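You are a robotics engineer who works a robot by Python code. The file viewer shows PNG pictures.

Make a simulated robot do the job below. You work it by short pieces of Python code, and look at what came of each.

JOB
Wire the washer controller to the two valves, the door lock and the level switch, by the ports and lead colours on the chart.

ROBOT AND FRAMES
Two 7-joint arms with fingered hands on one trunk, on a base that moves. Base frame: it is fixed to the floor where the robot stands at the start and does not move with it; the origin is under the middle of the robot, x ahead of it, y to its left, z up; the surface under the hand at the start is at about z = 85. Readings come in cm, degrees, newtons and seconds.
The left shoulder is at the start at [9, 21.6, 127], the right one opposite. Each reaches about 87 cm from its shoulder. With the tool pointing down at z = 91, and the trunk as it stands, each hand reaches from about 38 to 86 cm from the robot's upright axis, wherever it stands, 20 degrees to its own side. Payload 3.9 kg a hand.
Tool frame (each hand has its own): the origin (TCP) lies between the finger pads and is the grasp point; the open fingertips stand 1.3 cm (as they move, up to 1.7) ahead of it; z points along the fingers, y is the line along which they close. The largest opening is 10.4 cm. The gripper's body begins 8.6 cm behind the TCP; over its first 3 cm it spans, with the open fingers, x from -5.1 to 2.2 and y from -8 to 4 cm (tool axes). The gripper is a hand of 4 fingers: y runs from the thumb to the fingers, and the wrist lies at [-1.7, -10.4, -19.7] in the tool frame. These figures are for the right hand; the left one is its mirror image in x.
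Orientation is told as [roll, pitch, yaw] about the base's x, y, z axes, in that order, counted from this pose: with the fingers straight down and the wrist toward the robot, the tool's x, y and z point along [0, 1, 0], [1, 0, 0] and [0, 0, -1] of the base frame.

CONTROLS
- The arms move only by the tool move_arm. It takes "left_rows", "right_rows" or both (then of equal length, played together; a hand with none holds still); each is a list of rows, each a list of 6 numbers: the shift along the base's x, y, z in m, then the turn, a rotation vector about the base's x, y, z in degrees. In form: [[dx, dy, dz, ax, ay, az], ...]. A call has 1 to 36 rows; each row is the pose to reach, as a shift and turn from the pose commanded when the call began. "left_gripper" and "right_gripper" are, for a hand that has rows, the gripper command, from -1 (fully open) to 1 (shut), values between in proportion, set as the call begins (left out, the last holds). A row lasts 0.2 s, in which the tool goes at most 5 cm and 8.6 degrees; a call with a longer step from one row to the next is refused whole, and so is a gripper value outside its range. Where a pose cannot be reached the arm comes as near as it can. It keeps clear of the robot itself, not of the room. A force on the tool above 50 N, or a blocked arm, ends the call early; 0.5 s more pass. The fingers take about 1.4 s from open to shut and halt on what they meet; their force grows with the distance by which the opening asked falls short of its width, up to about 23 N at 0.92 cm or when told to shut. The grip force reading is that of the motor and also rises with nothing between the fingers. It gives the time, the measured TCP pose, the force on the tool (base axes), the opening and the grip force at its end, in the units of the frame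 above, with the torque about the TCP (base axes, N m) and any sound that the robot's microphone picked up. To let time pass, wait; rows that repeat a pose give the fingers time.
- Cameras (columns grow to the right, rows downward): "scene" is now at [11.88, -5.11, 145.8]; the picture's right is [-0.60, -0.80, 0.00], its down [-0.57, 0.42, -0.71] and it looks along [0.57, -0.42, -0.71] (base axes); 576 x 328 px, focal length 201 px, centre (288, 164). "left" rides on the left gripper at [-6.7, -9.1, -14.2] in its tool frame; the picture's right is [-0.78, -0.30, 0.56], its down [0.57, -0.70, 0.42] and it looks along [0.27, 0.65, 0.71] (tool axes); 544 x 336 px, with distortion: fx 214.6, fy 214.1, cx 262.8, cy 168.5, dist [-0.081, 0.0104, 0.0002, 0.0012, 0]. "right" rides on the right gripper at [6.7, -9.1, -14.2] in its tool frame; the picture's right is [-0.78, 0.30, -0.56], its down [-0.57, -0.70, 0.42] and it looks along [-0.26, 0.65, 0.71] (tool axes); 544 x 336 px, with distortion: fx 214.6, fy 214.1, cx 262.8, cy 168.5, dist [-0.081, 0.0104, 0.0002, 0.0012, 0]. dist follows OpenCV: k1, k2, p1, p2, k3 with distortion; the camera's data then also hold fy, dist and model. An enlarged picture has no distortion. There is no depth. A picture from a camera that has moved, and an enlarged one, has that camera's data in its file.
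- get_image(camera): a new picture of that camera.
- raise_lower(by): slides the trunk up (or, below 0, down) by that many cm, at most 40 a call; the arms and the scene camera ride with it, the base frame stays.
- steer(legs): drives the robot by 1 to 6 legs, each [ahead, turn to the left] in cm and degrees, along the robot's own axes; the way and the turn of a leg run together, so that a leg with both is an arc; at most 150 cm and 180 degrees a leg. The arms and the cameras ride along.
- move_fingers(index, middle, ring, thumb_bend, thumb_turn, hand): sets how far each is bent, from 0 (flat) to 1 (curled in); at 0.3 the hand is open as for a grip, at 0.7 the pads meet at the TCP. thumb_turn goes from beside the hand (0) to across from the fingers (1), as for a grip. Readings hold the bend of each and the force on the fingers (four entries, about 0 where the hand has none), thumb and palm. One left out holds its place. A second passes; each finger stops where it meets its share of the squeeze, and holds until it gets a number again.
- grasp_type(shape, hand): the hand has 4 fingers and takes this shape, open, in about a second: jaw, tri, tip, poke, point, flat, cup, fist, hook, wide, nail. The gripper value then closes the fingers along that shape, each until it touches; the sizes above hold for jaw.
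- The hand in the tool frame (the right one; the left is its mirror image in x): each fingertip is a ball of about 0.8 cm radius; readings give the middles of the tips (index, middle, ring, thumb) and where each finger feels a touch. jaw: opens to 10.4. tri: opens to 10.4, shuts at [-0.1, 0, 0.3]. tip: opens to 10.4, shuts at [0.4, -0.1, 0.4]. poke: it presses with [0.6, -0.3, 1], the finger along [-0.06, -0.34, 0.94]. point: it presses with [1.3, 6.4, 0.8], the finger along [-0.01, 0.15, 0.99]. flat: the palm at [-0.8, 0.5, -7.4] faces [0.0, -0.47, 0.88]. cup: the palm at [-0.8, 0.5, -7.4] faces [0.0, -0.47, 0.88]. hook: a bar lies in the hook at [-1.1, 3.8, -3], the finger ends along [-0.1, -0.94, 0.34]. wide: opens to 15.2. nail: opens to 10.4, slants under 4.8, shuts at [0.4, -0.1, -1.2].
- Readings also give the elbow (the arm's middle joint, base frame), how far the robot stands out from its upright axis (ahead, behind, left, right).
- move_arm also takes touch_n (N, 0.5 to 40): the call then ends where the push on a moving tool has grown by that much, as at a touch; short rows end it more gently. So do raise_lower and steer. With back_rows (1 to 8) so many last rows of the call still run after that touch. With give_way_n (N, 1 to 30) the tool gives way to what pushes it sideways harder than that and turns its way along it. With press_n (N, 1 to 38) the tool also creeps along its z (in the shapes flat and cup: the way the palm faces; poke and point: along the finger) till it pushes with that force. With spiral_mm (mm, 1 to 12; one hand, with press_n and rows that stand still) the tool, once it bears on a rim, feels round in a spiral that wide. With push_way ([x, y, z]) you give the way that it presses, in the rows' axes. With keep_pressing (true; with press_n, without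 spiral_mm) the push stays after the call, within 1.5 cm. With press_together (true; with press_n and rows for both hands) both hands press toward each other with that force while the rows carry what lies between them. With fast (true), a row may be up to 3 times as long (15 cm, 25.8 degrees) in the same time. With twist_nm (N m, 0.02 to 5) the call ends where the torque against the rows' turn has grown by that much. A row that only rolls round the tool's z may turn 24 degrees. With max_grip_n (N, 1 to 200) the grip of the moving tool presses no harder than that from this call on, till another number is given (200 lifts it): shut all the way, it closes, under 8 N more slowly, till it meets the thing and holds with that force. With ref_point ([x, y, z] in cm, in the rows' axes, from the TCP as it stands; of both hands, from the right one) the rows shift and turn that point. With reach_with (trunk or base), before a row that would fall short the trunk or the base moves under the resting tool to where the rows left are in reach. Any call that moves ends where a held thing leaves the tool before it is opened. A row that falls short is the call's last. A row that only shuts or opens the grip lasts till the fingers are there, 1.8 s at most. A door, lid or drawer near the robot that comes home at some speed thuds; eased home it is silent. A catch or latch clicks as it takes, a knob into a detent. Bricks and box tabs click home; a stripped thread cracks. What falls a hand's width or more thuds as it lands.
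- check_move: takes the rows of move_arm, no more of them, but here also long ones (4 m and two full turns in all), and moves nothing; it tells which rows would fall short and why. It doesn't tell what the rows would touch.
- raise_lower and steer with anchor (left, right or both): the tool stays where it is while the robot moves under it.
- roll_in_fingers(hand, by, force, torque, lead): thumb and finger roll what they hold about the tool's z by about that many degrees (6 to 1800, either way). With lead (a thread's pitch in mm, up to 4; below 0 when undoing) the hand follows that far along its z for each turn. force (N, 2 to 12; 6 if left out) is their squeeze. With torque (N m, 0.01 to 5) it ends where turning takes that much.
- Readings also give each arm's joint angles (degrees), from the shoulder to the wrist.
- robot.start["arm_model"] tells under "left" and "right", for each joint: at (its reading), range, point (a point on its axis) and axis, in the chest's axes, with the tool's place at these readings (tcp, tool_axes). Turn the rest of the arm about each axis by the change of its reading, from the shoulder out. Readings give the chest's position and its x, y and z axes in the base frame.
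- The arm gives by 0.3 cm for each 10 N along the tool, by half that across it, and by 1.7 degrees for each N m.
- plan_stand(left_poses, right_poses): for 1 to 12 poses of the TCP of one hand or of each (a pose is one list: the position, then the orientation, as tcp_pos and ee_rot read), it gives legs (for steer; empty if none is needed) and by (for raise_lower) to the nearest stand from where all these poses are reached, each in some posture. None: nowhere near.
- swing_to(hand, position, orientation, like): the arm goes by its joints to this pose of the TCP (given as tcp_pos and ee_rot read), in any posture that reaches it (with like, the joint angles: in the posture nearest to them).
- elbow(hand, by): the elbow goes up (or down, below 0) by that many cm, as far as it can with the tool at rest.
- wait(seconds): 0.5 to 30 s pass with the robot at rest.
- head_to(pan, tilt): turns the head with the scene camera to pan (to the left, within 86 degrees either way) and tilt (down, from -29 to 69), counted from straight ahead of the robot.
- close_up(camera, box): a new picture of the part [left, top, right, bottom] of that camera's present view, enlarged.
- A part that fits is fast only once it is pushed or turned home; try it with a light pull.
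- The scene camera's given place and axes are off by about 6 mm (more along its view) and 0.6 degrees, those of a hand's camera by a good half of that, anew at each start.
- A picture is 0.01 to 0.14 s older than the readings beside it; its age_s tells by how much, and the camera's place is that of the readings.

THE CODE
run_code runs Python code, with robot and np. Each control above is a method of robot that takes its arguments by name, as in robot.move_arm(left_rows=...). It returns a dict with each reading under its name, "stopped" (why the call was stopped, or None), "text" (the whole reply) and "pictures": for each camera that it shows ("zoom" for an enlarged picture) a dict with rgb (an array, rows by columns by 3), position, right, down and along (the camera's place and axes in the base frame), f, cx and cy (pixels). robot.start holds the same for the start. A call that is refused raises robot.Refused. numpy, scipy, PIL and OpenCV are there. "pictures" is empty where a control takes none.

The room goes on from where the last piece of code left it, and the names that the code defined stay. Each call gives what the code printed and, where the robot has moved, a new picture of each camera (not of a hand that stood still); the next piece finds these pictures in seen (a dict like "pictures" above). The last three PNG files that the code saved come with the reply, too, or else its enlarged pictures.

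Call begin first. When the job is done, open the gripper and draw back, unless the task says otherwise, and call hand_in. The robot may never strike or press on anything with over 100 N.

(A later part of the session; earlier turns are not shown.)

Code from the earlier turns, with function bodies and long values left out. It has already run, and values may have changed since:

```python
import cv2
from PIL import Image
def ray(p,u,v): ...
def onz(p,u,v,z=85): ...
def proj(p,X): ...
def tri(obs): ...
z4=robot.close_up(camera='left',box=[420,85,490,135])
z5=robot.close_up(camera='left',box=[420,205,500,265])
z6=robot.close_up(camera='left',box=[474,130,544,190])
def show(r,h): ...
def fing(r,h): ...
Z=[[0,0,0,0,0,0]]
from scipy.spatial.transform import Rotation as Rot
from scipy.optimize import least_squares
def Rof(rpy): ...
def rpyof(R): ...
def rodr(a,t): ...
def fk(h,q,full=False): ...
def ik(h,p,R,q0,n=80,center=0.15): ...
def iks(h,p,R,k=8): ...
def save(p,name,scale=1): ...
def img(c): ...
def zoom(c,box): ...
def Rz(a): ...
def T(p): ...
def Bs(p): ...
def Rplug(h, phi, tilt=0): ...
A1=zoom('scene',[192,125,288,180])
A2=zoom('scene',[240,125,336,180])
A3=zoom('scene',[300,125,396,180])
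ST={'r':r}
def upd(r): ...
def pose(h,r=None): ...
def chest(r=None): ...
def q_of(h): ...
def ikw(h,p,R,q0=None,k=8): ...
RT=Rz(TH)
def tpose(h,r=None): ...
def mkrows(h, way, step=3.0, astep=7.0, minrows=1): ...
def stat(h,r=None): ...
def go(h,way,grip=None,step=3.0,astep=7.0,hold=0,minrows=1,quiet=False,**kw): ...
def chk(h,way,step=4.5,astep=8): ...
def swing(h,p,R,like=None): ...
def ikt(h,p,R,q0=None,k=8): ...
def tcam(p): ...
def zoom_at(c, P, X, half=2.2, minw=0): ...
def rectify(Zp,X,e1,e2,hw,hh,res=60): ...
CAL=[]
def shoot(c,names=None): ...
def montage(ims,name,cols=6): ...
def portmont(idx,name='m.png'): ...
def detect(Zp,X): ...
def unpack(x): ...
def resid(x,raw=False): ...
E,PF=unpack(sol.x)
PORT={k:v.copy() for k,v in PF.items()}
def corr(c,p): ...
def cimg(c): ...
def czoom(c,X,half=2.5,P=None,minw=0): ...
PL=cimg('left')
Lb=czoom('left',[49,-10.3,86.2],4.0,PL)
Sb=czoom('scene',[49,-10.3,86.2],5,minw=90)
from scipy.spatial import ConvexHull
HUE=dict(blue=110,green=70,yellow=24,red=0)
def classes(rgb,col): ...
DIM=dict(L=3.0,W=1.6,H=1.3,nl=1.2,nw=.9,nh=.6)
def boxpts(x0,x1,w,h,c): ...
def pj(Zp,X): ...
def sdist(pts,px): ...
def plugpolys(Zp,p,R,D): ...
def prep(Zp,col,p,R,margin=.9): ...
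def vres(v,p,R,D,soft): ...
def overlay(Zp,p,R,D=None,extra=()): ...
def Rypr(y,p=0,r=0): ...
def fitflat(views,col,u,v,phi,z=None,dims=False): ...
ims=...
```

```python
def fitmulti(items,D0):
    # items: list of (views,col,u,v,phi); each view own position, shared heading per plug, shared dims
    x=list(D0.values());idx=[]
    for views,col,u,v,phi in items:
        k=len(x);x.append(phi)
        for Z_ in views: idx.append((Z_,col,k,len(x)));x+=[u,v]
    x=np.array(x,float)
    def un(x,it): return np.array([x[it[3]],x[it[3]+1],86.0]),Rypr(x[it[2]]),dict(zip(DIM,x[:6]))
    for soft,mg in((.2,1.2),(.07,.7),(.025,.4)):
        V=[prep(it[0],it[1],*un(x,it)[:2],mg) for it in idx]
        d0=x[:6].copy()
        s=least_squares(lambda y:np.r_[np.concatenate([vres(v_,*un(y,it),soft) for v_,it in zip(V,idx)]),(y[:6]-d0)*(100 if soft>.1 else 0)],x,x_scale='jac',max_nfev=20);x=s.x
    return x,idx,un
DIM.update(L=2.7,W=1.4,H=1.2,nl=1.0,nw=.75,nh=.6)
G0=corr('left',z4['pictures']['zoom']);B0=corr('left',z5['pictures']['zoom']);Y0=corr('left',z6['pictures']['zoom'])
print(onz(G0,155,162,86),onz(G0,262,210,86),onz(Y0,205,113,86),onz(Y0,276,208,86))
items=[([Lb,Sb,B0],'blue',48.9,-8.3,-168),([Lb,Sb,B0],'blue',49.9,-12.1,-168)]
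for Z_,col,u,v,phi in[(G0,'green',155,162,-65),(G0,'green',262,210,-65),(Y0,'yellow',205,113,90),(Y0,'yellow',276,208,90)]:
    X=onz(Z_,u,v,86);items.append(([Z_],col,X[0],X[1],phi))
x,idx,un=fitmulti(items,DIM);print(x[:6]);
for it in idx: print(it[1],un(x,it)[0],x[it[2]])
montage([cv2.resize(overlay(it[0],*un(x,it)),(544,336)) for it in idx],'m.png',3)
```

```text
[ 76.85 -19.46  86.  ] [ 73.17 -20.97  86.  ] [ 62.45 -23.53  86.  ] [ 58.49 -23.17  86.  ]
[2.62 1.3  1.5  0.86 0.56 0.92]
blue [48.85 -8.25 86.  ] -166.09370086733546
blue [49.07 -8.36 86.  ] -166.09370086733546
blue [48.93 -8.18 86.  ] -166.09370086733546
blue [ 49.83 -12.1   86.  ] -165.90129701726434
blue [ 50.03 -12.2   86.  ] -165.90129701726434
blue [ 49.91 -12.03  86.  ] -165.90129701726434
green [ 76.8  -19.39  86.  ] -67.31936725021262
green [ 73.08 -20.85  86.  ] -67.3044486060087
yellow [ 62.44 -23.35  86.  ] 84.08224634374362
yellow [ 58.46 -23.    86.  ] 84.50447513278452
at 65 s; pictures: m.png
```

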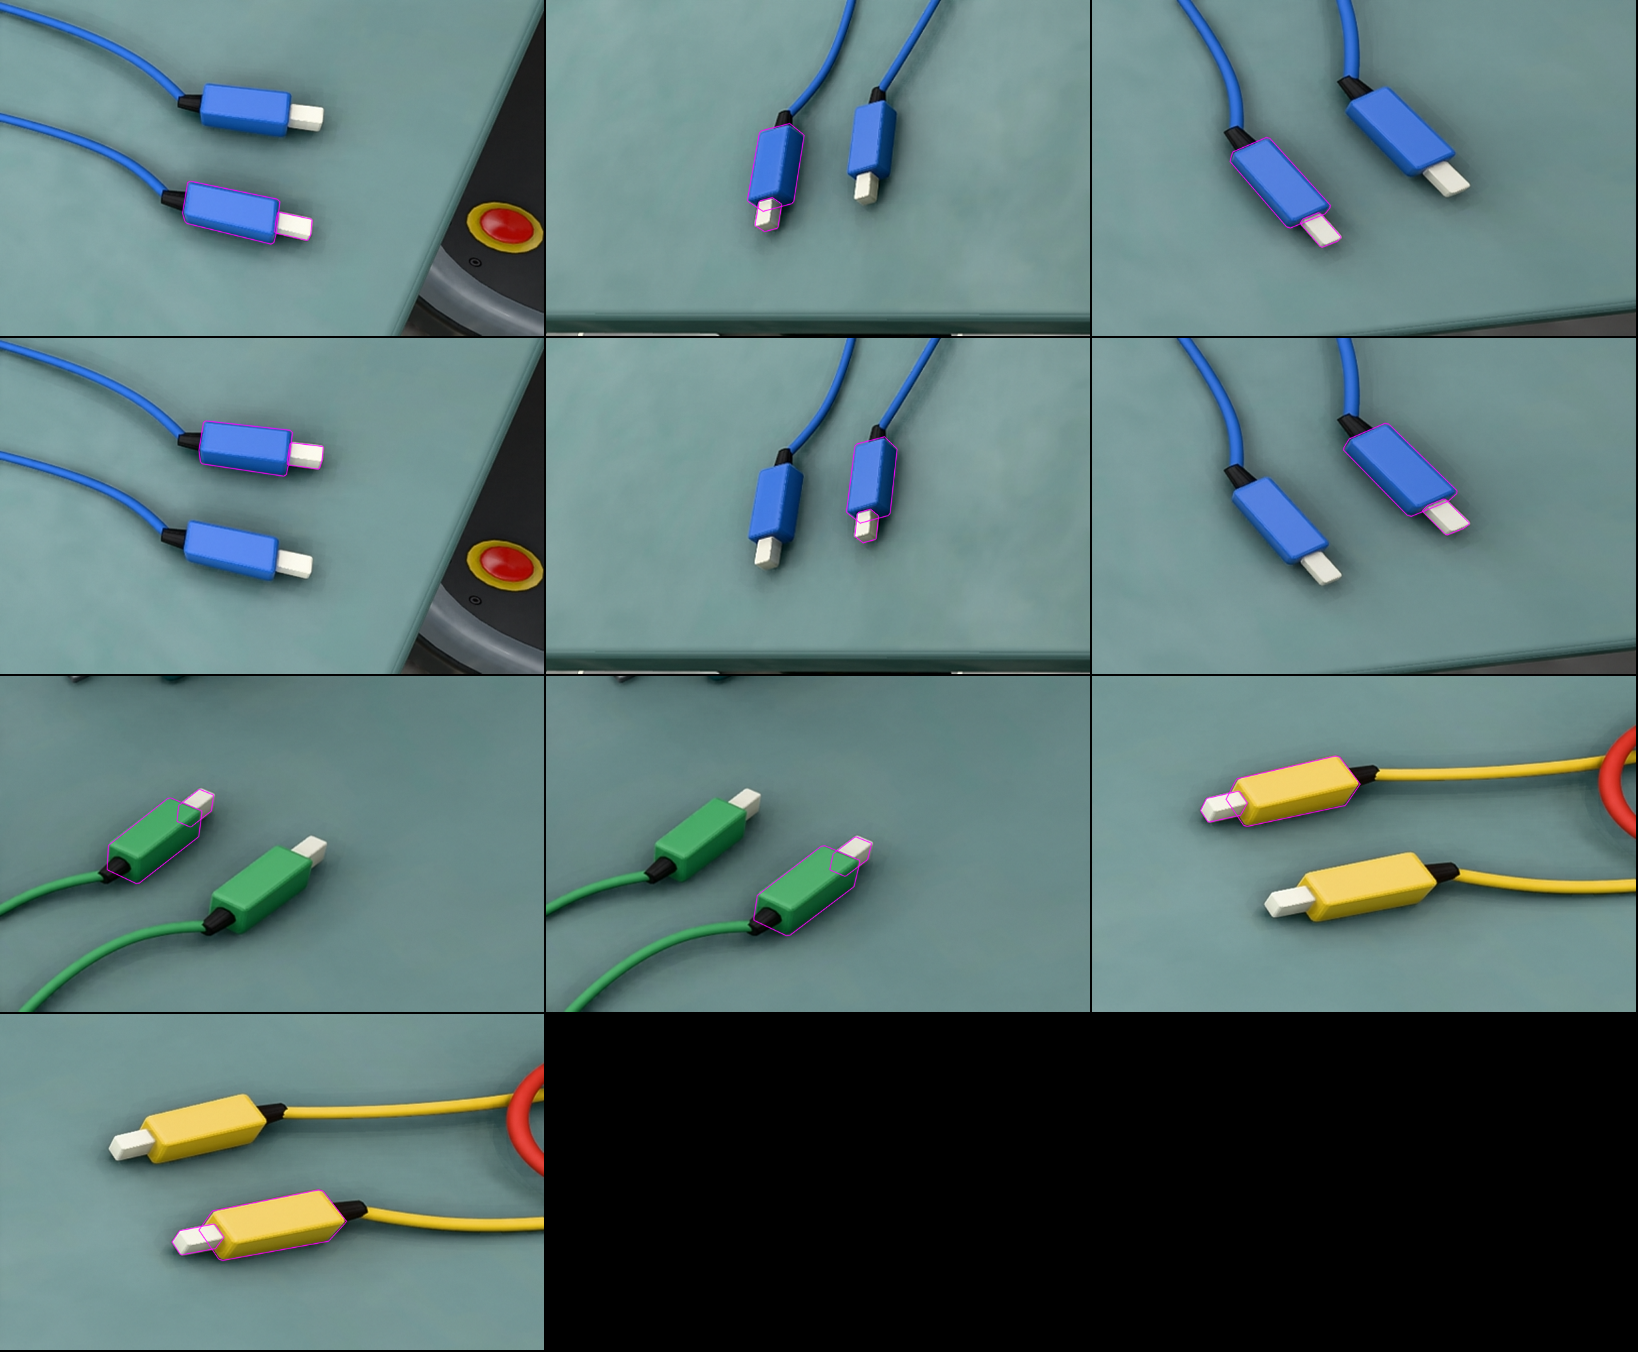

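```python
Lc=czoom('left',[48.4,-8.4,86.0],1.5,PL);save(Lc,'lc.png',2)
Rc_=czoom('right',[58.3,-51.7,86.0],3.5);save(Rc_,'rc.png',2) if Rc_ else None
Sc=czoom('scene',[56.3,-51.5,86.0],3,minw=50);save(Sc,'sc.png',2)
print(Lc['position'],Sc['position'])
```

```text
[ 46.7   -2.76 112.58] [ 33.43 -41.74 145.84]
at 65 s; pictures: lc.png, sc.png
```

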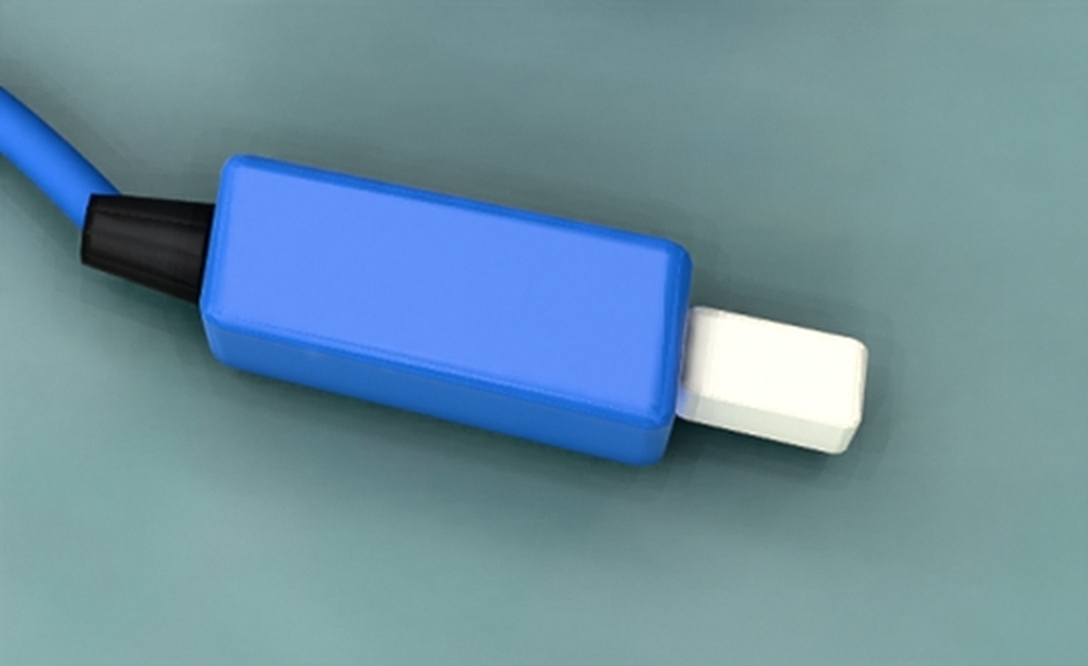

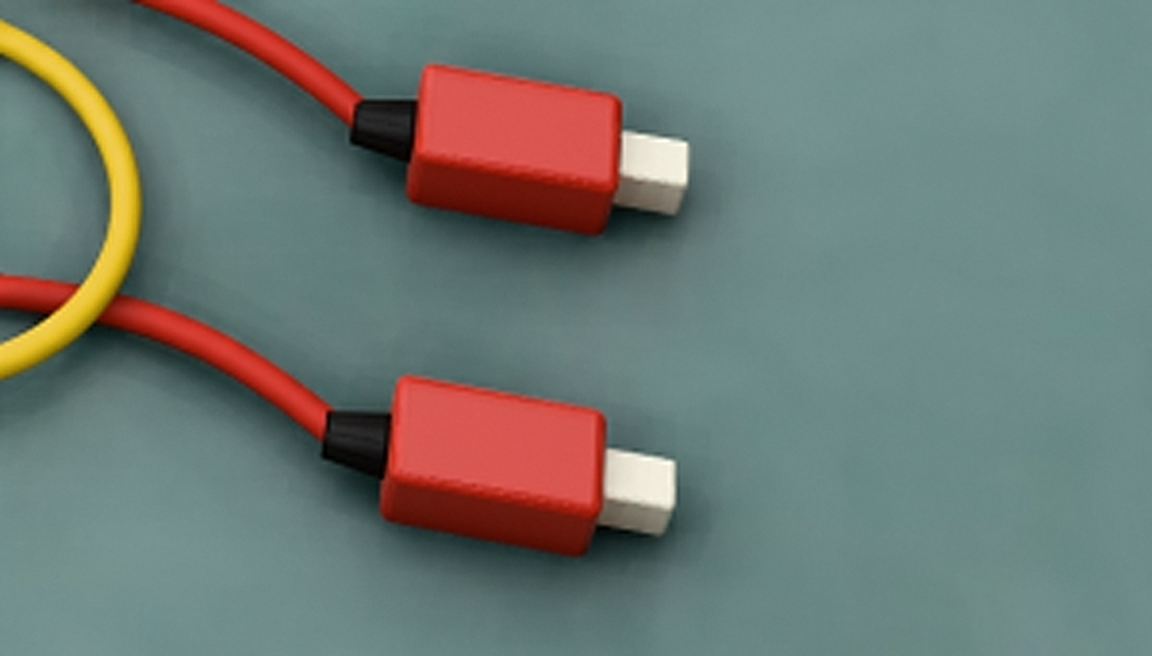

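```python
def hgt(Z_,top,bot,ztop):
    X=onz(Z_,top[0]/2,top[1]/2,ztop);hs=np.linspace(0,3,301)
    d=[np.linalg.norm(pj(Z_,X-[0,0,h])-np.array(bot)/2) for h in hs];return hs[np.argmin(d)],min(d)
def ln(Z_,a,b,z): return np.linalg.norm(onz(Z_,a[0]/2,a[1]/2,z)-onz(Z_,b[0]/2,b[1]/2,z))
print('blue W',ln(Lc,(690,243),(668,425),86.7),'L',ln(Lc,(226,153),(690,243),86.7),'H',hgt(Lc,(668,425),(660,468),86.7))
print('nose W',ln(Lc,(868,340),(857,430),86.4),'L',ln(Lc,(695,305),(868,340),86.4),'H',hgt(Lc,(857,430),(846,456),86.4))
print('red W',ln(Sc,(605,411),(598,505),86.7),'L',ln(Sc,(398,375),(605,411),86.7),'H',hgt(Sc,(598,505),(586,557),86.7))
print('nose W',ln(Sc,(676,460),(672,508),86.4),'H',hgt(Sc,(672,508),(664,536),86.4))
```

```text
blue W 1.2278246127747068 L 2.539777137789014 H (np.float64(1.5), np.float64(1.47043720696578))
nose W 0.5949967177713801 L 0.8530202824355633 H (np.float64(0.87), np.float64(0.8329840266066479))
red W 1.12238713385587 L 2.54703099141248 H (np.float64(1.73), np.float64(2.7548148004648985))
nose W 0.5740809160703466 H (np.float64(0.93), np.float64(1.1834496472926666))
at 65 s; pictures: none, as the robot has not moved
```

```python
ims=[]
for i in (30,57,25,56,61,42):
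    c,n,Zp=CAL[i];X,sc=detect(Zp,PORT[n]);im=rectify(Zp,X,[0,-1,0],[0,0,-1],1.4,1.2,160)
    im=(255*(im/255.)**.6).astype('uint8');ims.append(im);print(i,Zp['position']-X)
montage(ims,'m.png',3)
```

```text
30 [-20.19   2.36  26.44]
57 [-17.98   3.17  21.66]
25 [-22.36  -6.37  28.92]
56 [-17.86 -11.82  21.75]
61 [-13.85  -9.57  23.6 ]
42 [-22.72  -2.52  25.  ]
at 65 s; pictures: m.png
```

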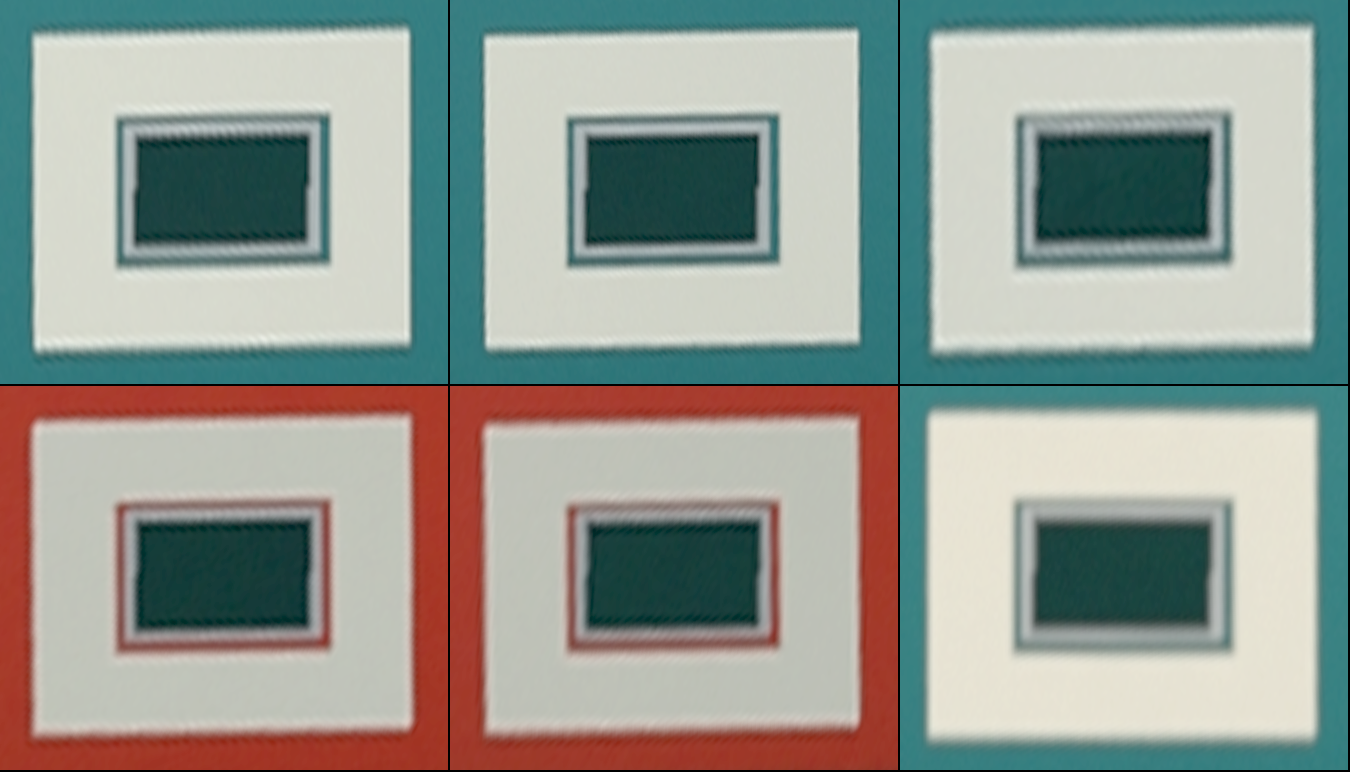

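```python
Yc=czoom('left',[60.5,-22.5,86.0],2.2,PL);save(Yc,'yc.png',2)
im=rectify(Yc,np.array([58.46,-23,86])+Rypr(84.5)[:,0]*2.15,Rypr(84.5)[:,1],[0,0,-1],1.5,2.5,120);Image.fromarray(im).save('m.png')
```

```text
at 65 s; pictures: yc.png, m.png
```

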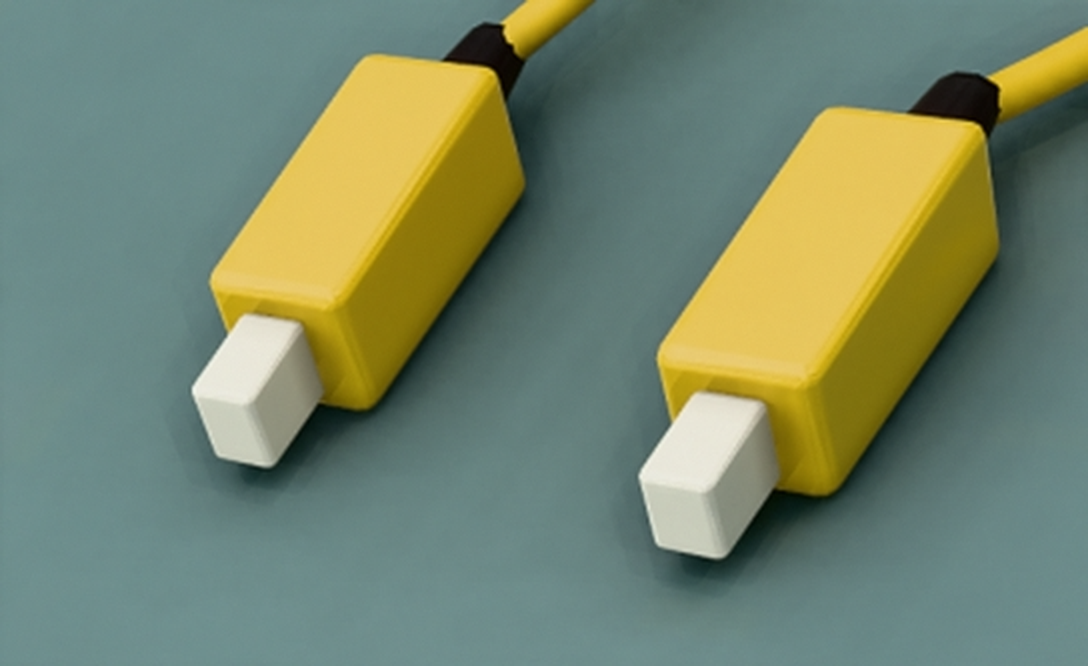

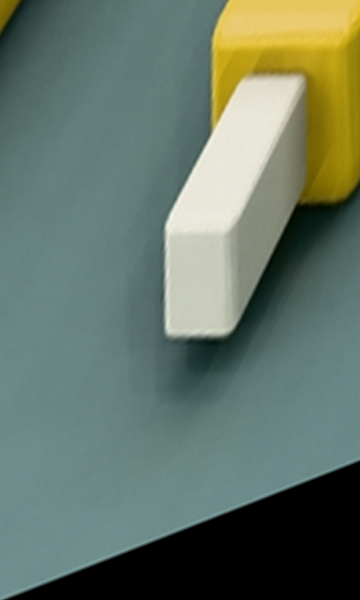

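```python
DIM.update(L=2.6,W=1.25,H=1.55,nl=.88,nw=.58,nh=.92)
DE=dict(DIM);DF=dict(L=2.6,W=1.55,H=1.25,nl=.88,nw=.92,nh=.58)
for dz in (0,8):
  print('dz',dz)
  for o in ikt('left',[49,-8.3,87-dz],Rplug('left',-166,0),k=14): print(round(o[0]),o[1].round())
def simpath(h,q,way,n=12,dz=0,center=.05):
    pp,RR=way[0];out=[]
    c,Rc=chest()
    for p,R in way[1:]:
        rv=Rot.from_matrix(R@RR.T).as_rotvec()
        for i in range(1,n+1):
            s=i/n;pi=np.array(pp)+(np.array(p)-pp)*s;Ri=Rot.from_rotvec(rv*s).as_matrix()@RR
            q,e,m=ik(h,Rc.T@(RT@pi-c-[0,0,dz]),Rc.T@RT@Ri,q,n=16,center=center);out.append((e,m,q))
        pp,RR=np.array(p,float),R
    return out
for n in ('cold','hot','J1','J3'):
  for tilt in (0,12):
    print(n,tilt,[(round(o[0]),o[1].round().astype(int).tolist()) for o in ikt('left',PORT[n]-[2,0,0],Rplug('left',0,tilt),k=10)[:3]])
```

```text
dz 0
29 [-37.  54.  14. 110. -85.  74.  92.]
28 [-38.  57.  13. 110. -83.  71.  92.]
28 [-38.  58.  13. 110. -82.  70.  92.]
28 [-38.  58.  13. 110. -82.  70.  92.]
24 [-42.  71.   8. 110. -71.  59.  88.]
12 [-39.  53.  17. 132.  89. -74. -68.]
12 [-38.  52.  17. 132.  88. -75. -68.]
12 [-38.  50.  17. 132.  87. -77. -68.]
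12 [ 44. 115. -87. 132. 138. -30. -92.]
12 [-38.  50.  17. 132.  87. -77. -68.]
12 [-38.  50.  17. 132.  87. -77. -68.]
12 [-37.  48.  17. 132.  86. -79. -68.]
dz 8
41 [-24.  86. -29. 103. -49.  38.  71.]
39 [-18.  91. -39. 105. -40.  33.  64.]
37 [-10.  95. -50. 107. -33.  31.  59.]
37 [ -8.  95. -52. 107. -31.  30.  58.]
35 [  4.  98. -67. 109. -24.  28.  52.]
35 [-31.  71. -11. 101. -69.  50.  80.]
34 [-32.  63.  -4. 100. -78.  57.  83.]
34 [-32.  60.  -3. 100. -80.  60.  83.]
22 [-33.  41.   8. 122.  77. -76. -76.]
22 [-27.  88. -16. 122. 110. -36. -78.]
22 [-28.  87. -15. 122. 109. -37. -78.]
22 [-33.  45.   6. 122.  79. -73. -75.]
22 [-34.  52.   4. 122.  83. -67. -74.]
cold 0 [(35, [79, 55, -100, 62, -108, 80, -60]), (34, [78, 55, -99, 62, -109, 81, -60]), (18, [36, 1, 11, 65, -40, -97, 84])]
cold 12 [(23, [27, 0, 8, 76, -39, -90, 90]), (22, [28, -1, 10, 76, -40, -89, 89]), (18, [25, 17, -11, 80, -17, -97, 103])]
hot 0 [(30, [80, 49, -99, 63, -108, 85, -55]), (20, [66, 51, -85, 84, 59, -95, 141]), (16, [61, 50, -77, 83, 53, -99, 139])]
hot 12 [(20, [27, -3, 2, 76, -40, -94, 96]), (18, [26, 2, -4, 77, -34, -97, 99]), (13, [27, -10, 22, 93, 130, 90, -109])]
J1 0 [(26, [86, 28, -104, 52, -98, 89, -47]), (9, [42, -14, -1, 54, -41, -106, 104]), (8, [42, -13, -2, 55, -40, -107, 104])]
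J1 12 [(12, [32, -10, -13, 67, -39, -103, 112]), (12, [32, -11, -12, 67, -40, -102, 111]), (12, [32, -9, -14, 67, -37, -103, 112])]
J3 0 [(6, [58, -17, -17, 33, -19, -108, 124]), (4, [58, -19, -11, 32, -25, -107, 122]), (1, [55, -22, 17, 50, 123, 107, -82])]
J3 12 [(27, [89, 11, -105, 45, -100, 88, -32]), (26, [89, 11, -105, 45, -100, 89, -32]), (8, [45, -15, -25, 50, -25, -107, 129])]
at 65 s; pictures: none, as the robot has not moved
```

```python
def topview(name='top.png',z=85.3,res=12):
    P=cimg('scene');hw,hh=46,26;C0=np.array([66,-38,z]);out=rectify(P,C0,[0,-1,0],[-1,0,0],hw,hh,res)
    for cu in (56,76):
        for cv_ in (-12,-38,-64):
            Zp=czoom('scene',[cu,cv_,z],11.5,P)
            if Zp is None: continue
            im=rectify(Zp,C0,[0,-1,0],[-1,0,0],hw,hh,res);Zm=dict(Zp);Zm['rgb']=np.full_like(np.asarray(Zp['rgb']),255)
            m=cv2.erode((rectify(Zm,C0,[0,-1,0],[-1,0,0],hw,hh,res)[...,0]>254).astype('uint8'),np.ones((5,5)))>0;out[m]=im[m]
    for v in range(0,-81,-10):
        x=int((C0[1]+hw-v)*res);cv2.putText(out,str(v),(x-10,out.shape[0]-4),0,.45,(255,255,255),1)
        for u in range(50,91,10): cv2.drawMarker(out,(x,int((C0[0]+hh-u)*res)),(255,255,255),0,6)
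    for u in range(50,91,10): cv2.putText(out,str(u),(2,int((C0[0]+hh-u)*res)+4),0,.45,(255,255,255),1)
    Image.fromarray(out).save(name);return P
topview()
def Rring(h,phi,tilt=45):
    return Rplug(h,phi+180,-tilt)
for h in('left','right'):
  for n in PORT:
    print(h,n,[(round(o[0]),o[1].round().astype(int).tolist()) for o in ikt(h,PORT[n]-[2,0,0],Rring(h,0),k=6)[:2]])
```

```text
left cold [(67, [31, 76, -63, 77, -15, 34, 19]), (66, [14, 58, -22, 69, -59, 49, 40])]
left hot [(67, [16, 60, -31, 77, -59, 39, 47]), (62, [11, 45, -9, 75, -83, 53, 52])]
left J1 [(59, [19, 45, -28, 85, -96, 38, 77]), (58, [23, 50, -35, 86, -90, 33, 77])]
left J2 [(57, [24, 40, -32, 86, -107, 36, 88]), (53, [59, 60, -91, 91, -40, 0, 59])]
left J3 [(46, [56, 52, -87, 98, 8, -15, 9]), (43, [72, 52, -104, 89, -43, -7, 73])]
left J4 [(48, [48, 40, -74, 96, 20, -27, -12]), (45, [27, 22, -45, 97, 28, -43, -51])]
left lock [(41, [55, 18, -77, 78, 15, -31, -5]), (31, [40, 8, -58, 78, 16, -39, -32])]
left level [(17, [66, -6, -84, 48, 20, -25, 1]), (16, [65, -7, -82, 48, 19, -26, -1])]
right cold []
right hot [(11, [71, -12, -92, 40, 24, -22, 8]), (10, [69, -13, -87, 39, 23, -23, 2])]
right J1 [(39, [47, 16, -68, 80, 16, -35, -18]), (32, [38, 9, -56, 80, 16, -40, -34])]
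right J2 [(52, [51, 29, -75, 89, 16, -30, -8]), (34, [29, 11, -47, 89, 20, -44, -48])]
right J3 [(51, [63, 43, -94, 93, 1, -19, 22]), (50, [59, 42, -88, 94, 8, -21, 11])]
right J4 [(47, [58, 51, -89, 97, 4, -15, 15]), (46, [31, 36, -39, 85, -118, 35, 102])]
right lock [(45, [51, 68, -86, 99, 5, 0, 9]), (40, [47, 68, -79, 104, 37, -7, -25])]
right level [(57, [38, 75, -71, 87, -15, 21, 23]), (44, [16, 62, -28, 100, 92, -35, -96])]
at 65 s; pictures: top.png
```

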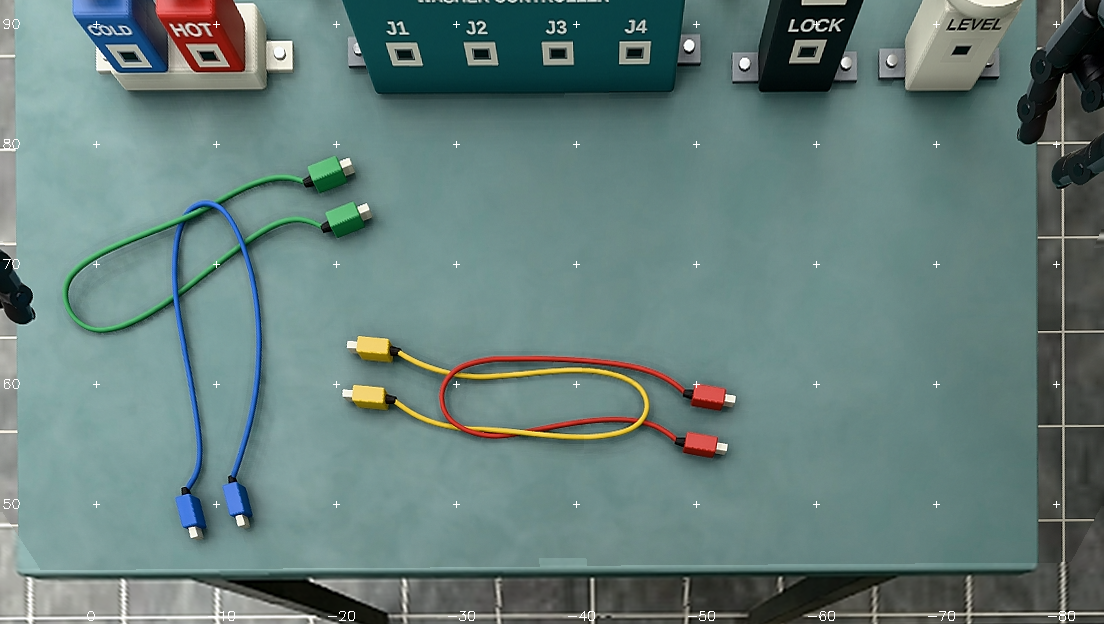

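```python
PL0=dict(g1=(76.8,-19.4,-67.3),g2=(73.1,-20.85,-67.3),y1=(62.4,-23.35,84),y2=(58.5,-23,84),r1=(58.5,-51,-96),r2=(54.5,-50.4,-96),b1=(48.9,-8.25,-166),b2=(49.9,-12.1,-166))
for n,(u,v,phi) in PL0.items():
  for h in('left','right'):
    for tl in (45,):
      print(n,h,tl,[(round(o[0]),o[1].round().astype(int).tolist()) for o in ikt(h,[u,v,86],Rring(h,phi,tl),k=8)[:2]])
Gx=czoom('scene',[72,-10,85.3],6);save(Gx,'g.png',1.6)
```

```text
g1 left 45 [(26, [57, 49, -90, 39, -27, 89, -11]), (25, [56, 49, -89, 39, -28, 90, -11])]
g1 right 45 []
g2 left 45 [(32, [51, 57, -81, 56, -34, 83, -6]), (31, [48, 56, -75, 55, -39, 84, -4])]
g2 right 45 []
y1 left 45 [(33, [-13, 10, -41, 111, -55, -80, 18]), (32, [-14, 9, -41, 111, -55, -80, 18])]
y1 right 45 [(39, [60, 16, -82, 57, -49, 64, 18]), (36, [53, 13, -70, 56, -63, 70, 22])]
y2 left 45 [(28, [-22, 10, -43, 116, -60, -78, 19]), (28, [-21, 10, -43, 116, -60, -78, 19])]
y2 right 45 [(43, [68, 20, -98, 70, -33, 51, 15]), (43, [63, 20, -91, 69, -42, 55, 19])]
r1 left 45 [(42, [57, 30, -83, 72, -52, 73, 12]), (38, [52, 29, -75, 71, -59, 77, 14])]
r1 right 45 [(24, [103, 7, -123, 97, -106, 89, -75]), (16, [-12, -7, -49, 97, -69, -94, 29])]
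r2 left 45 [(47, [55, 35, -84, 82, -54, 68, 15]), (44, [51, 34, -80, 81, -58, 71, 16])]
r2 right 45 [(24, [105, 3, -123, 100, -103, 90, -69]), (19, [101, 8, -126, 122, 72, -96, 129])]
b1 left 45 [(16, [72, 71, -109, 116, 98, -99, 146]), (14, [69, 72, -106, 117, 97, -101, 146])]
b1 right 45 []
b2 left 45 [(18, [78, 64, -113, 115, 104, -97, 149]), (18, [77, 64, -113, 115, 104, -97, 149])]
b2 right 45 []
at 65 s; pictures: g.png
```

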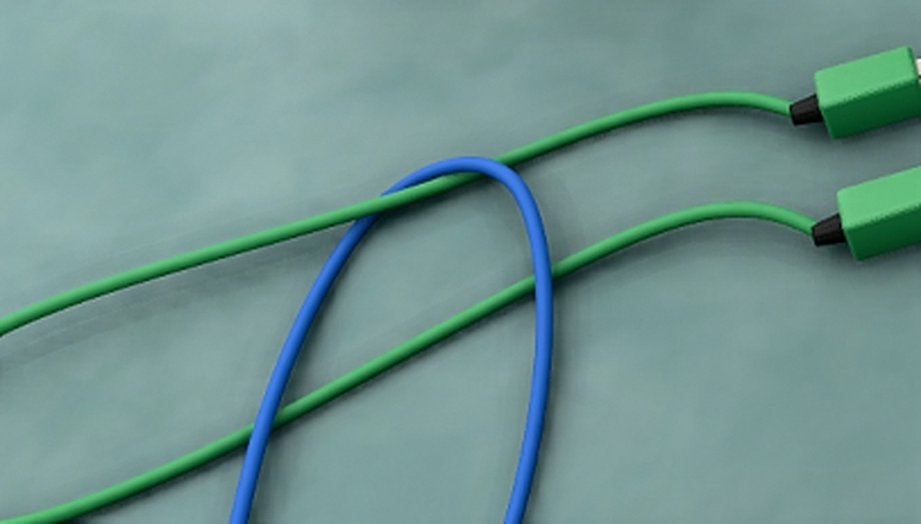

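```python
upd(robot.grasp_type(shape='tip',hand='left'))
r=upd(robot.move_arm(left_rows=Z*3,left_gripper=0.5));fing(r,'left');stat('left')
way=[([50,-12,93],Rplug('left',-166)),([50,-12,86],None),([50,-12,89],None),([51,-22,89],Rplug('left',-70))]
chk('left',way)
way=[tpose('left'),([50,-12,93],Rplug('left',-166)),([50,-12,86],Rplug('left',-166)),([51,-22,89],Rplug('left',-70))]
for o in simpath('left',q_of('left'),way,6): print(round(o[0],1),round(o[1]),o[2].round())
```

```text
  bend [0.61, 0.93, 0.95, 0.6, 1.0] tips [[-0.82, 1.93, 0.33], [1.17, -0.47, -4.49], [3.07, -0.71, -5.38], [0.09, -2.11, 0.19]] ff [0.0, 0.0, 0.1, 0.1, 0.0, 0.1]
left P [57.98 -2.   98.14] rpy [  0.    0.2 -30. ] F [ 0.1 -0.1  0. ] op 2.58 ff [0.0, 0.0, 0.1, 0.1, 0.0, 0.1] q [ 28 131 -77 128   2  16  80]  
left hand would fall short: row 18, 19, 20, 21 (row 18: joint 4, 7 at its end (1 is at the shoulder); short by 0.7 cm and 6.0 degrees; the last pose is in reach with the trunk moved by 5.0 cm; with reach_with the robot looks for a place from which the rows are in reach)
left fingertips at the last pose, as now bent (base frame): [[44.7, -36.1, 88.7], [42.3, -34.3, 93.7], [41.9, -32.4, 94.5], [40.7, -35.5, 88.9]]
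0.0 15 [ 29. 130. -79. 129.  -1.  19.  75.]
0.0 15 [ 30. 129. -80. 129.  -4.  22.  71.]
0.0 14 [ 29. 127. -81. 130.  -8.  25.  68.]
0.0 14 [ 28. 126. -80. 130. -12.  27.  66.]
0.0 14 [ 26. 124. -78. 130. -17.  29.  64.]
0.0 14 [ 25. 121. -76. 130. -23.  31.  64.]
0.0 15 [ 24. 119. -77. 129. -24.  30.  63.]
0.0 16 [ 23. 117. -77. 128. -24.  29.  63.]
0.0 18 [ 22. 115. -77. 126. -25.  28.  62.]
0.0 19 [ 21. 113. -76. 125. -25.  27.  62.]
0.0 21 [ 19. 111. -76. 123. -26.  27.  62.]
0.0 22 [ 18. 109. -76. 122. -26.  26.  61.]
0.0 11 [ 17. 112. -79. 133.  -4.   9.  50.]
1.7 11 [  71.  112. -136.  133.  -44.   -3.   99.]
0.0 4 [  60.  110. -128.  140.  -39.  -20.  106.]
2.6 0 [  53.  105. -123.  144.  -29.  -40.  108.]
7.3 0 [  48.   97. -118.  144.  -20.  -62.  115.]
8.8 0 [  43.   86. -109.  144.  -10.  -83.  124.]
at 68 s; pictures: scene, left
```

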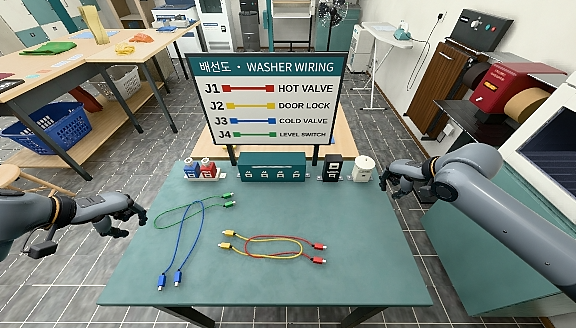

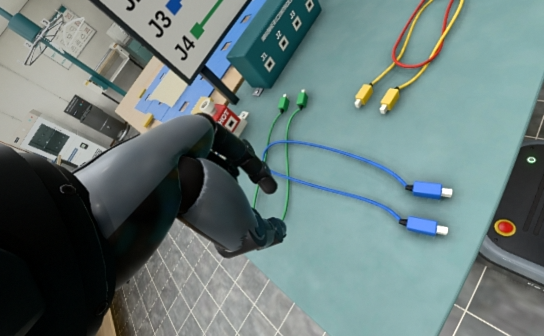

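```python
way=[([66,-10,102],Rring('left',30,25)),([70,-28,100],Rring('left',0,45)),([62,-48,96],Rring('left',-96,45))]
chk('left',way)
for o in simpath('left',q_of('left'),[tpose('left')]+way,5): print(round(o[0],1),round(o[1]),o[2].round())
```

```text
every row is in reach
left fingertips at the last pose, as now bent (base frame): [[44.3, -62.5, 95.2], [47.3, -61.3, 100.1], [47.3, -62.1, 102.0], [47.9, -64.4, 95.9]]
0.0 15 [ 29. 130. -75. 129.  -2.  14.  78.]
0.0 14 [ 29. 128. -72. 130.  -7.  13.  77.]
0.0 14 [ 28. 126. -67. 130. -12.  11.  77.]
0.0 15 [ 25. 124. -61. 129. -18.  10.  78.]
0.0 16 [ 19. 122. -52. 128. -25.  10.  80.]
0.0 17 [ 10. 117. -40. 127. -34.   8.  84.]
0.0 20 [ 10. 107. -33. 124. -66.  14. 108.]
0.0 20 [ 17.  98. -35. 124. -82.  19. 116.]
0.0 21 [ 21.  90. -37. 123. -91.  22. 116.]
0.0 22 [ 24.  82. -40. 122. -97.  24. 113.]
0.0 27 [ 24.  75. -42. 117. -72.  32.  75.]
0.0 35 [ 28.  65. -44. 109. -66.  47.  56.]
0.0 44 [ 36.  56. -49. 100. -63.  62.  44.]
0.0 39 [ 45.  46. -56.  90. -61.  76.  33.]
0.0 28 [ 54.  34. -64.  77. -60.  87.  22.]
at 68 s; pictures: scene
```

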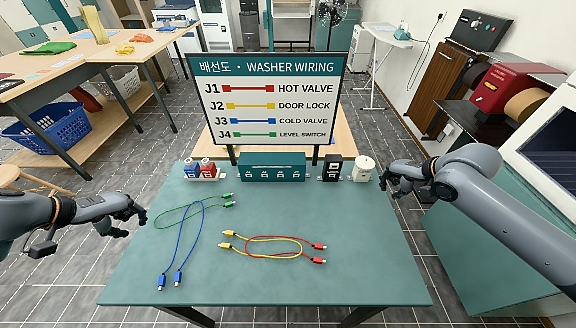

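```python
go('right',[([66,-80,100],Rof([0,0,25]))])
go('left',way,step=3.5,astep=7.5)
def rel(h,ds,rots=None,grip=None,hold=0,quiet=False,**kw):
    # ds: list of table-frame shifts (cm) from the commanded pose, one per row
    rows=[]
    for i,d in enumerate(ds):
        rv=np.zeros(3) if rots is None else RT@np.array(rots[i],float)
        rows.append([float(x) for x in (*(RT@np.array(d,float)/100),*rv)])
    rows+=[rows[-1]]*hold;a={h+'_rows':rows}
    if grip is not None:a[h+'_gripper']=float(grip)
    if 'ref_point' in kw: kw['ref_point']=[float(x) for x in RT@np.array(kw['ref_point'],float)]
    if 'push_way' in kw: kw['push_way']=[float(x) for x in RT@np.array(kw['push_way'],float)]
    r=upd(robot.move_arm(**a,**kw))
    if not quiet or r['stopped']: stat(h)
    return r
def lin(d,n): return [np.array(d,float)*(i+1)/n for i in range(n)]
def tips(h):
    p,R=tpose(h);return np.array(ST['r'][h+'_fingertips'])@R.T+p
print(tips('left'))
```

```text
right P [ 66.3  -80.15  99.91] rpy [-0.1  0.  25.3] F [ 0.6  0.9 -0.3] op 1.99 ff [0.0, 0.0, 0.0, 0.0, 0.0, 0.1] q [-20  68  17 128  74 -63  -2]  
left P [ 61.97 -47.98  95.98] rpy [ 45.3   0.3 173.9] F [-0.4 -0.   0.5] op 2.62 ff [0.0, 0.1, 0.0, 0.0, 0.0, 0.0] q [ 52  33 -60  77 -63  90  23]  
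[[ 60.12 -47.41  95.03]
 [ 62.67 -45.67  99.97]
 [ 62.82 -46.39 101.95]
 [ 64.04 -48.4   95.92]]
at 75 s; pictures: scene, right, left
```

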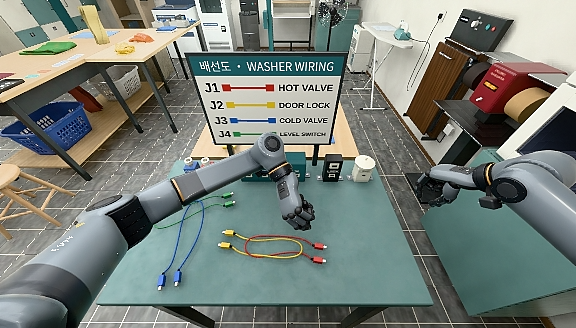

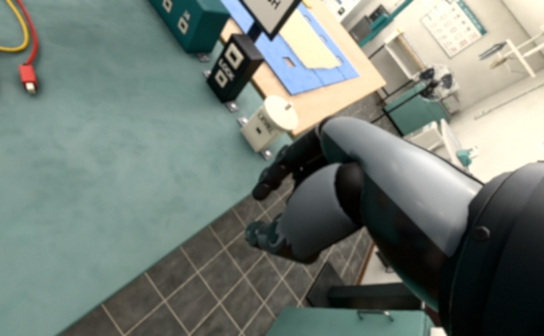

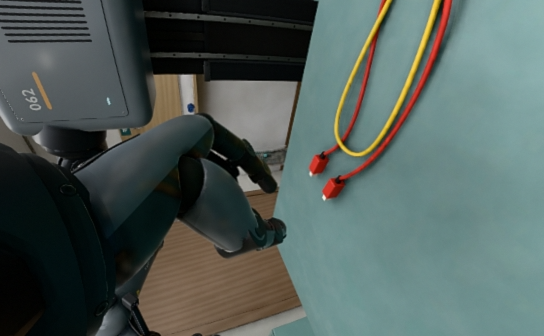

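```python
for tt in (0.93,0.86):
    r=upd(robot.move_fingers(hand='left',thumb_turn=tt));print(tt);fing(r,'left');print(r['left_opening'],r['left_shape'])
r=upd(robot.move_fingers(hand='left',index=.65,thumb_bend=.65));fing(r,'left');print(r['left_opening'])
r=upd(robot.move_fingers(hand='left',index=.55,thumb_bend=.55));fing(r,'left');print(r['left_opening'])
r=upd(robot.move_fingers(hand='left',middle=1,ring=1));fing(r,'left')
save(czoom('scene',tpose('left')[0]+[2,3,4],8),'s.png',1.6)
```

```text
0.93
  bend [0.61, 0.93, 0.95, 0.6, 0.94] tips [[-0.92, 1.9, 0.4], [1.17, -0.47, -4.49], [3.07, -0.71, -5.38], [-1.0, -2.29, 0.24]] ff [0.0, 0.1, 0.0, 0.0, 0.0, 0.0]
2.76 fingers
0.86
  bend [0.61, 0.93, 0.95, 0.59, 0.87] tips [[-0.92, 1.9, 0.4], [1.17, -0.47, -4.49], [3.07, -0.71, -5.38], [-1.75, -2.38, 0.2]] ff [0.0, 0.1, 0.0, 0.1, 0.0, 0.0]
2.97 fingers
  bend [0.65, 0.93, 0.95, 0.64, 0.88] tips [[-0.78, 1.45, 0.37], [1.17, -0.47, -4.49], [3.07, -0.71, -5.38], [-1.88, -1.69, 0.37]] ff [0.1, 0.1, 0.0, 0.0, 0.0, 0.0]
1.86
  bend [0.55, 0.93, 0.95, 0.55, 0.86] tips [[-0.9, 2.7, 0.44], [1.17, -0.47, -4.49], [3.07, -0.71, -5.38], [-1.86, -2.95, 0.26]] ff [0.0, 0.0, 0.0, 0.0, 0.1, 0.0]
4.34
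  bend [0.55, 1.0, 1.0, 0.55, 0.86] tips [[-0.9, 2.7, 0.44], [1.11, -0.73, -5.65], [2.95, -0.97, -6.26], [-1.86, -2.95, 0.26]] ff [0.0, 0.0, 0.0, 0.0, 0.1, 0.0]
at 80 s; pictures: scene, left, s.png
```

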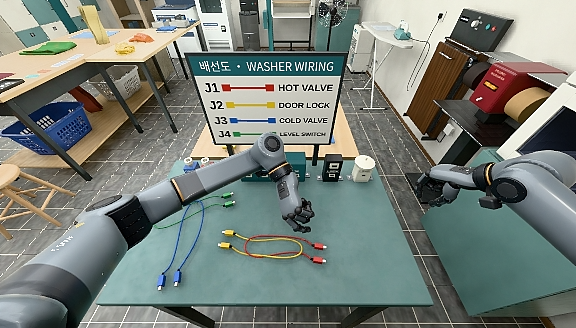

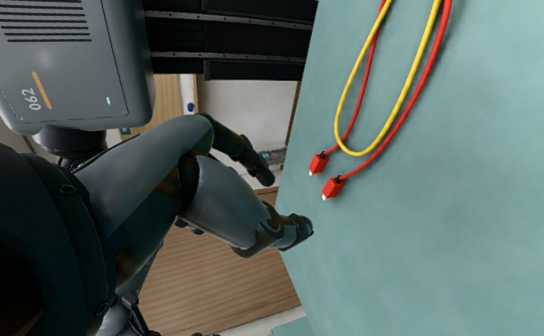

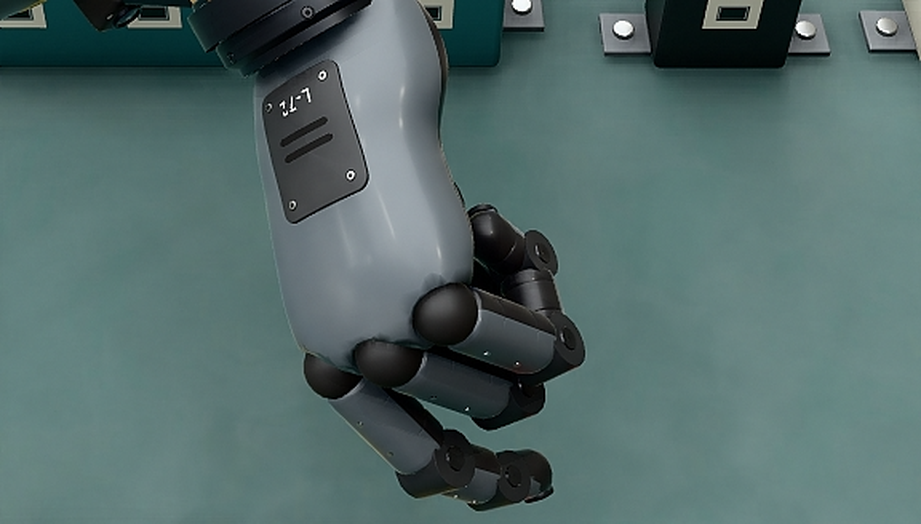

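```python
Sx=czoom('scene',tpose('left')[0]+[2,3,4],8);p,R=tpose('left')
def ontool(u,v,x):
    o,d=ray(Sx,u/1.6,v/1.6);o=R.T@(o-p);d=R.T@d;return o+d*(x-o[0])/d[0]
for n,u,v,x in [('ringMCP',445,315,3.3),('ringPIP',562,345,3.3),('ringPIPedge',586,350,3.6),('midPIP',522,400,1.1),('idxPIP',445,475,-1.1),('idxMCP',330,372,-1.1),('idxtip',535,472,-.9)]:
    X=ontool(u,v,x);Y=X-[-.8,0,.35];print(n,X,'fwd/up at 45:',(Y[0]+Y[2])*.707,(Y[0]-Y[2])*.707)
for n,Z_,u,v in [('ctrl top',A2,400,238),('lock top',A3,390,228),('level top',A3,665,318),('valve top',A1,290,262)]:
    q=corr('scene',Z_);o,d=ray(q,u/1.6,v/1.6);print(n,o+d*(84.1-o[0])/d[0])
```

```text
ringMCP [ 3.3   2.84 -8.24] fwd/up at 45: -3.1776888640827394 8.975088864082739
ringPIP [ 3.3   1.31 -3.33] fwd/up at 45: 0.29689549773022894 5.500504502269772
ringPIPedge [ 3.6   1.21 -2.59] fwd/up at 45: 1.0300685398806737 5.191531460119328
midPIP [ 1.1   2.04 -2.56] fwd/up at 45: -0.7107804902720971 3.397380490272099
idxPIP [-1.1   4.2  -3.37] fwd/up at 45: -2.8419485374939746 2.4177485374939733
idxMCP [-1.1   3.2  -8.36] fwd/up at 45: -6.372889854729169 5.948689854729168
idxtip [-0.9   2.51  0.38] fwd/up at 45: -0.049179208936217626 -0.0922207910637803
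ctrl top [ 84.1  -35.81  94.97]
lock top [ 84.1  -58.06  96.55]
level top [ 84.1  -69.97  92.29]
valve top [ 84.1  -12.01  92.52]
at 80 s; pictures: 180_zoom.png
```

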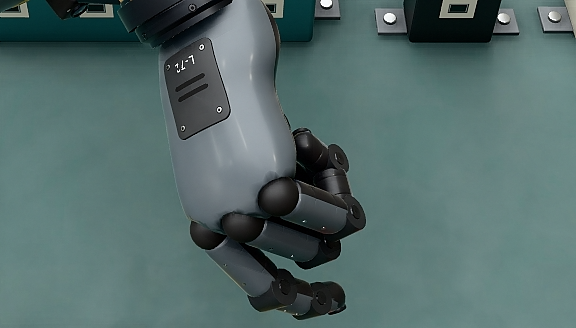

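```python
TILT=48
PC={'left':np.array([-.82,-.1,.37]),'right':np.array([.82,-.1,.37])}
def at(h,X,phi,tilt=None):
    R=Rring(h,phi,TILT if tilt is None else tilt);return (np.array(X,float)-R@PC[h],R)
def fingers(h,b,tb=None,**kw):
    r=upd(robot.move_fingers(hand=h,index=float(b),thumb_bend=float(b if tb is None else tb),**kw))
    t=np.array(r[h+'_fingertips']);print('  tips',t[0],t[3],'op',r[h+'_opening'],'ff',r[h+'_finger forces'],'bend',r[h+'_bend']);return r
fingers('left',.58,thumb_turn=.945)
go('left',[at('left',[64,-50,88],-96)],step=2)
print(tips('left')[[0,3]])
r=rel('left',lin([0,0,-3],20),touch_n=2)
print(tips('left')[[0,3]])
r=upd(robot.wait(seconds=.5));stat('left');print(tips('left')[[0,3]])
```

```text
tips [-0.92  2.49  0.29] [-0.83 -2.72  0.46] op 3.62 ff [0.1, 0.0, 0.1, 0.0, 0.1, 0.0] bend [0.57, 1.0, 1.0, 0.58, 0.95]
left P [ 63.83 -50.11  89.02] rpy [ 47.7  -0.1 173.8] F [ 0.5 -0.1  0.9] op 3.62 ff [0.1, 0.0, 0.0, 0.0, 0.0, 0.0] q [ 51  24 -64  61 -64  88  11]  
[[ 61.4  -49.43  88.15]
 [ 66.47 -50.25  88.27]]
left P [ 63.95 -50.12  86.82] rpy [ 47.7  -0.1 173.8] F [-0.1  0.1  1.4] op 3.62 ff [0.8, 0.1, 0.1, 0.0, 0.0, 0.1] q [ 50  22 -64  57 -64  88   8] STOP stopped in row 16 (left hand): the force on the tool changed by as much as was asked; the commanded pose now lies on the row's line, as far along as the tool got
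[[ 61.52 -49.45  85.95]
 [ 66.59 -50.27  86.07]]
left P [ 63.96 -50.12  86.82] rpy [ 47.7  -0.1 173.8] F [-0.4  0.5  0.7] op 3.62 ff [0.8, 0.0, 0.1, 0.0, 0.1, 0.0] q [ 50  22 -64  57 -64  88   8]  
[[ 61.53 -49.45  85.95]
 [ 66.6  -50.26  86.07]]
at 86 s; pictures: scene, left
```

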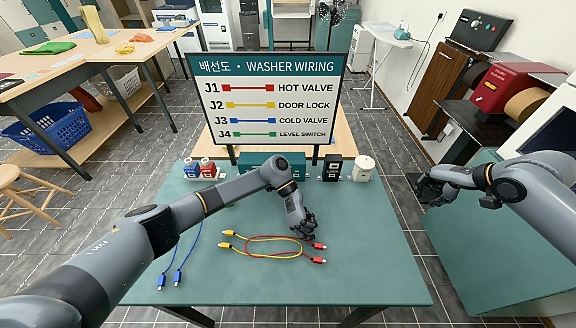

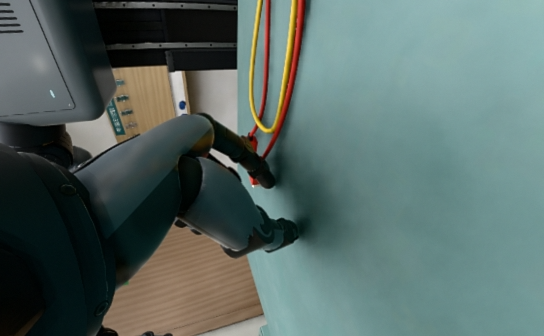

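```python
ZT=85.1
rel('left',lin([0,0,4],3))
go('left',[at('left',[58.5,-49.5,91],-96)],step=2,hold=1)
def fitplug(views,col,u,v,phi,D,show=True,name='m.png'):
    DIM.update(D);p,ph,_,c=fitflat(views,col,u,v,phi,z=ZT+D['H']/2)
    if show: montage([overlay(Z_,p,Rypr(ph)) for Z_ in views],name,2)
    return p,ph,c
Lz=czoom('left',[58.5,-51,85.9],3);Sz=czoom('scene',[57,-51,85.9],4,minw=60)
for vs in([Lz],[Sz],[Lz,Sz]): print(fitplug(vs,'red',58.5,-51,-96,DE))
```

```text
left P [ 63.88 -49.97  90.84] rpy [ 47.6   0.  173.9] F [-0.2  0.4  0.4] op 3.62 ff [0.1, 0.0, 0.1, 0.0, 0.1, 0.0] q [ 52  26 -63  63 -63  89  14]  
left P [ 58.42 -49.96  92.  ] rpy [ 48.1  -0.1 173.8] F [0.1 1.  0.5] op 3.62 ff [0.1, 0.1, 0.0, 0.0, 0.0, 0.0] q [ 47  31 -62  80 -65  84  20]  
(array([ 58.67, -50.85,  85.88]), np.float64(-100.28304033459254), np.float64(91.33702031614921))
(array([ 58.62, -50.97,  85.88]), np.float64(-98.85772316421654), np.float64(91.1866848874323))
(array([ 58.63, -50.95,  85.88]), np.float64(-99.66801427054389), np.float64(198.72454099330355))
at 89 s; pictures: scene, left, m.png
```

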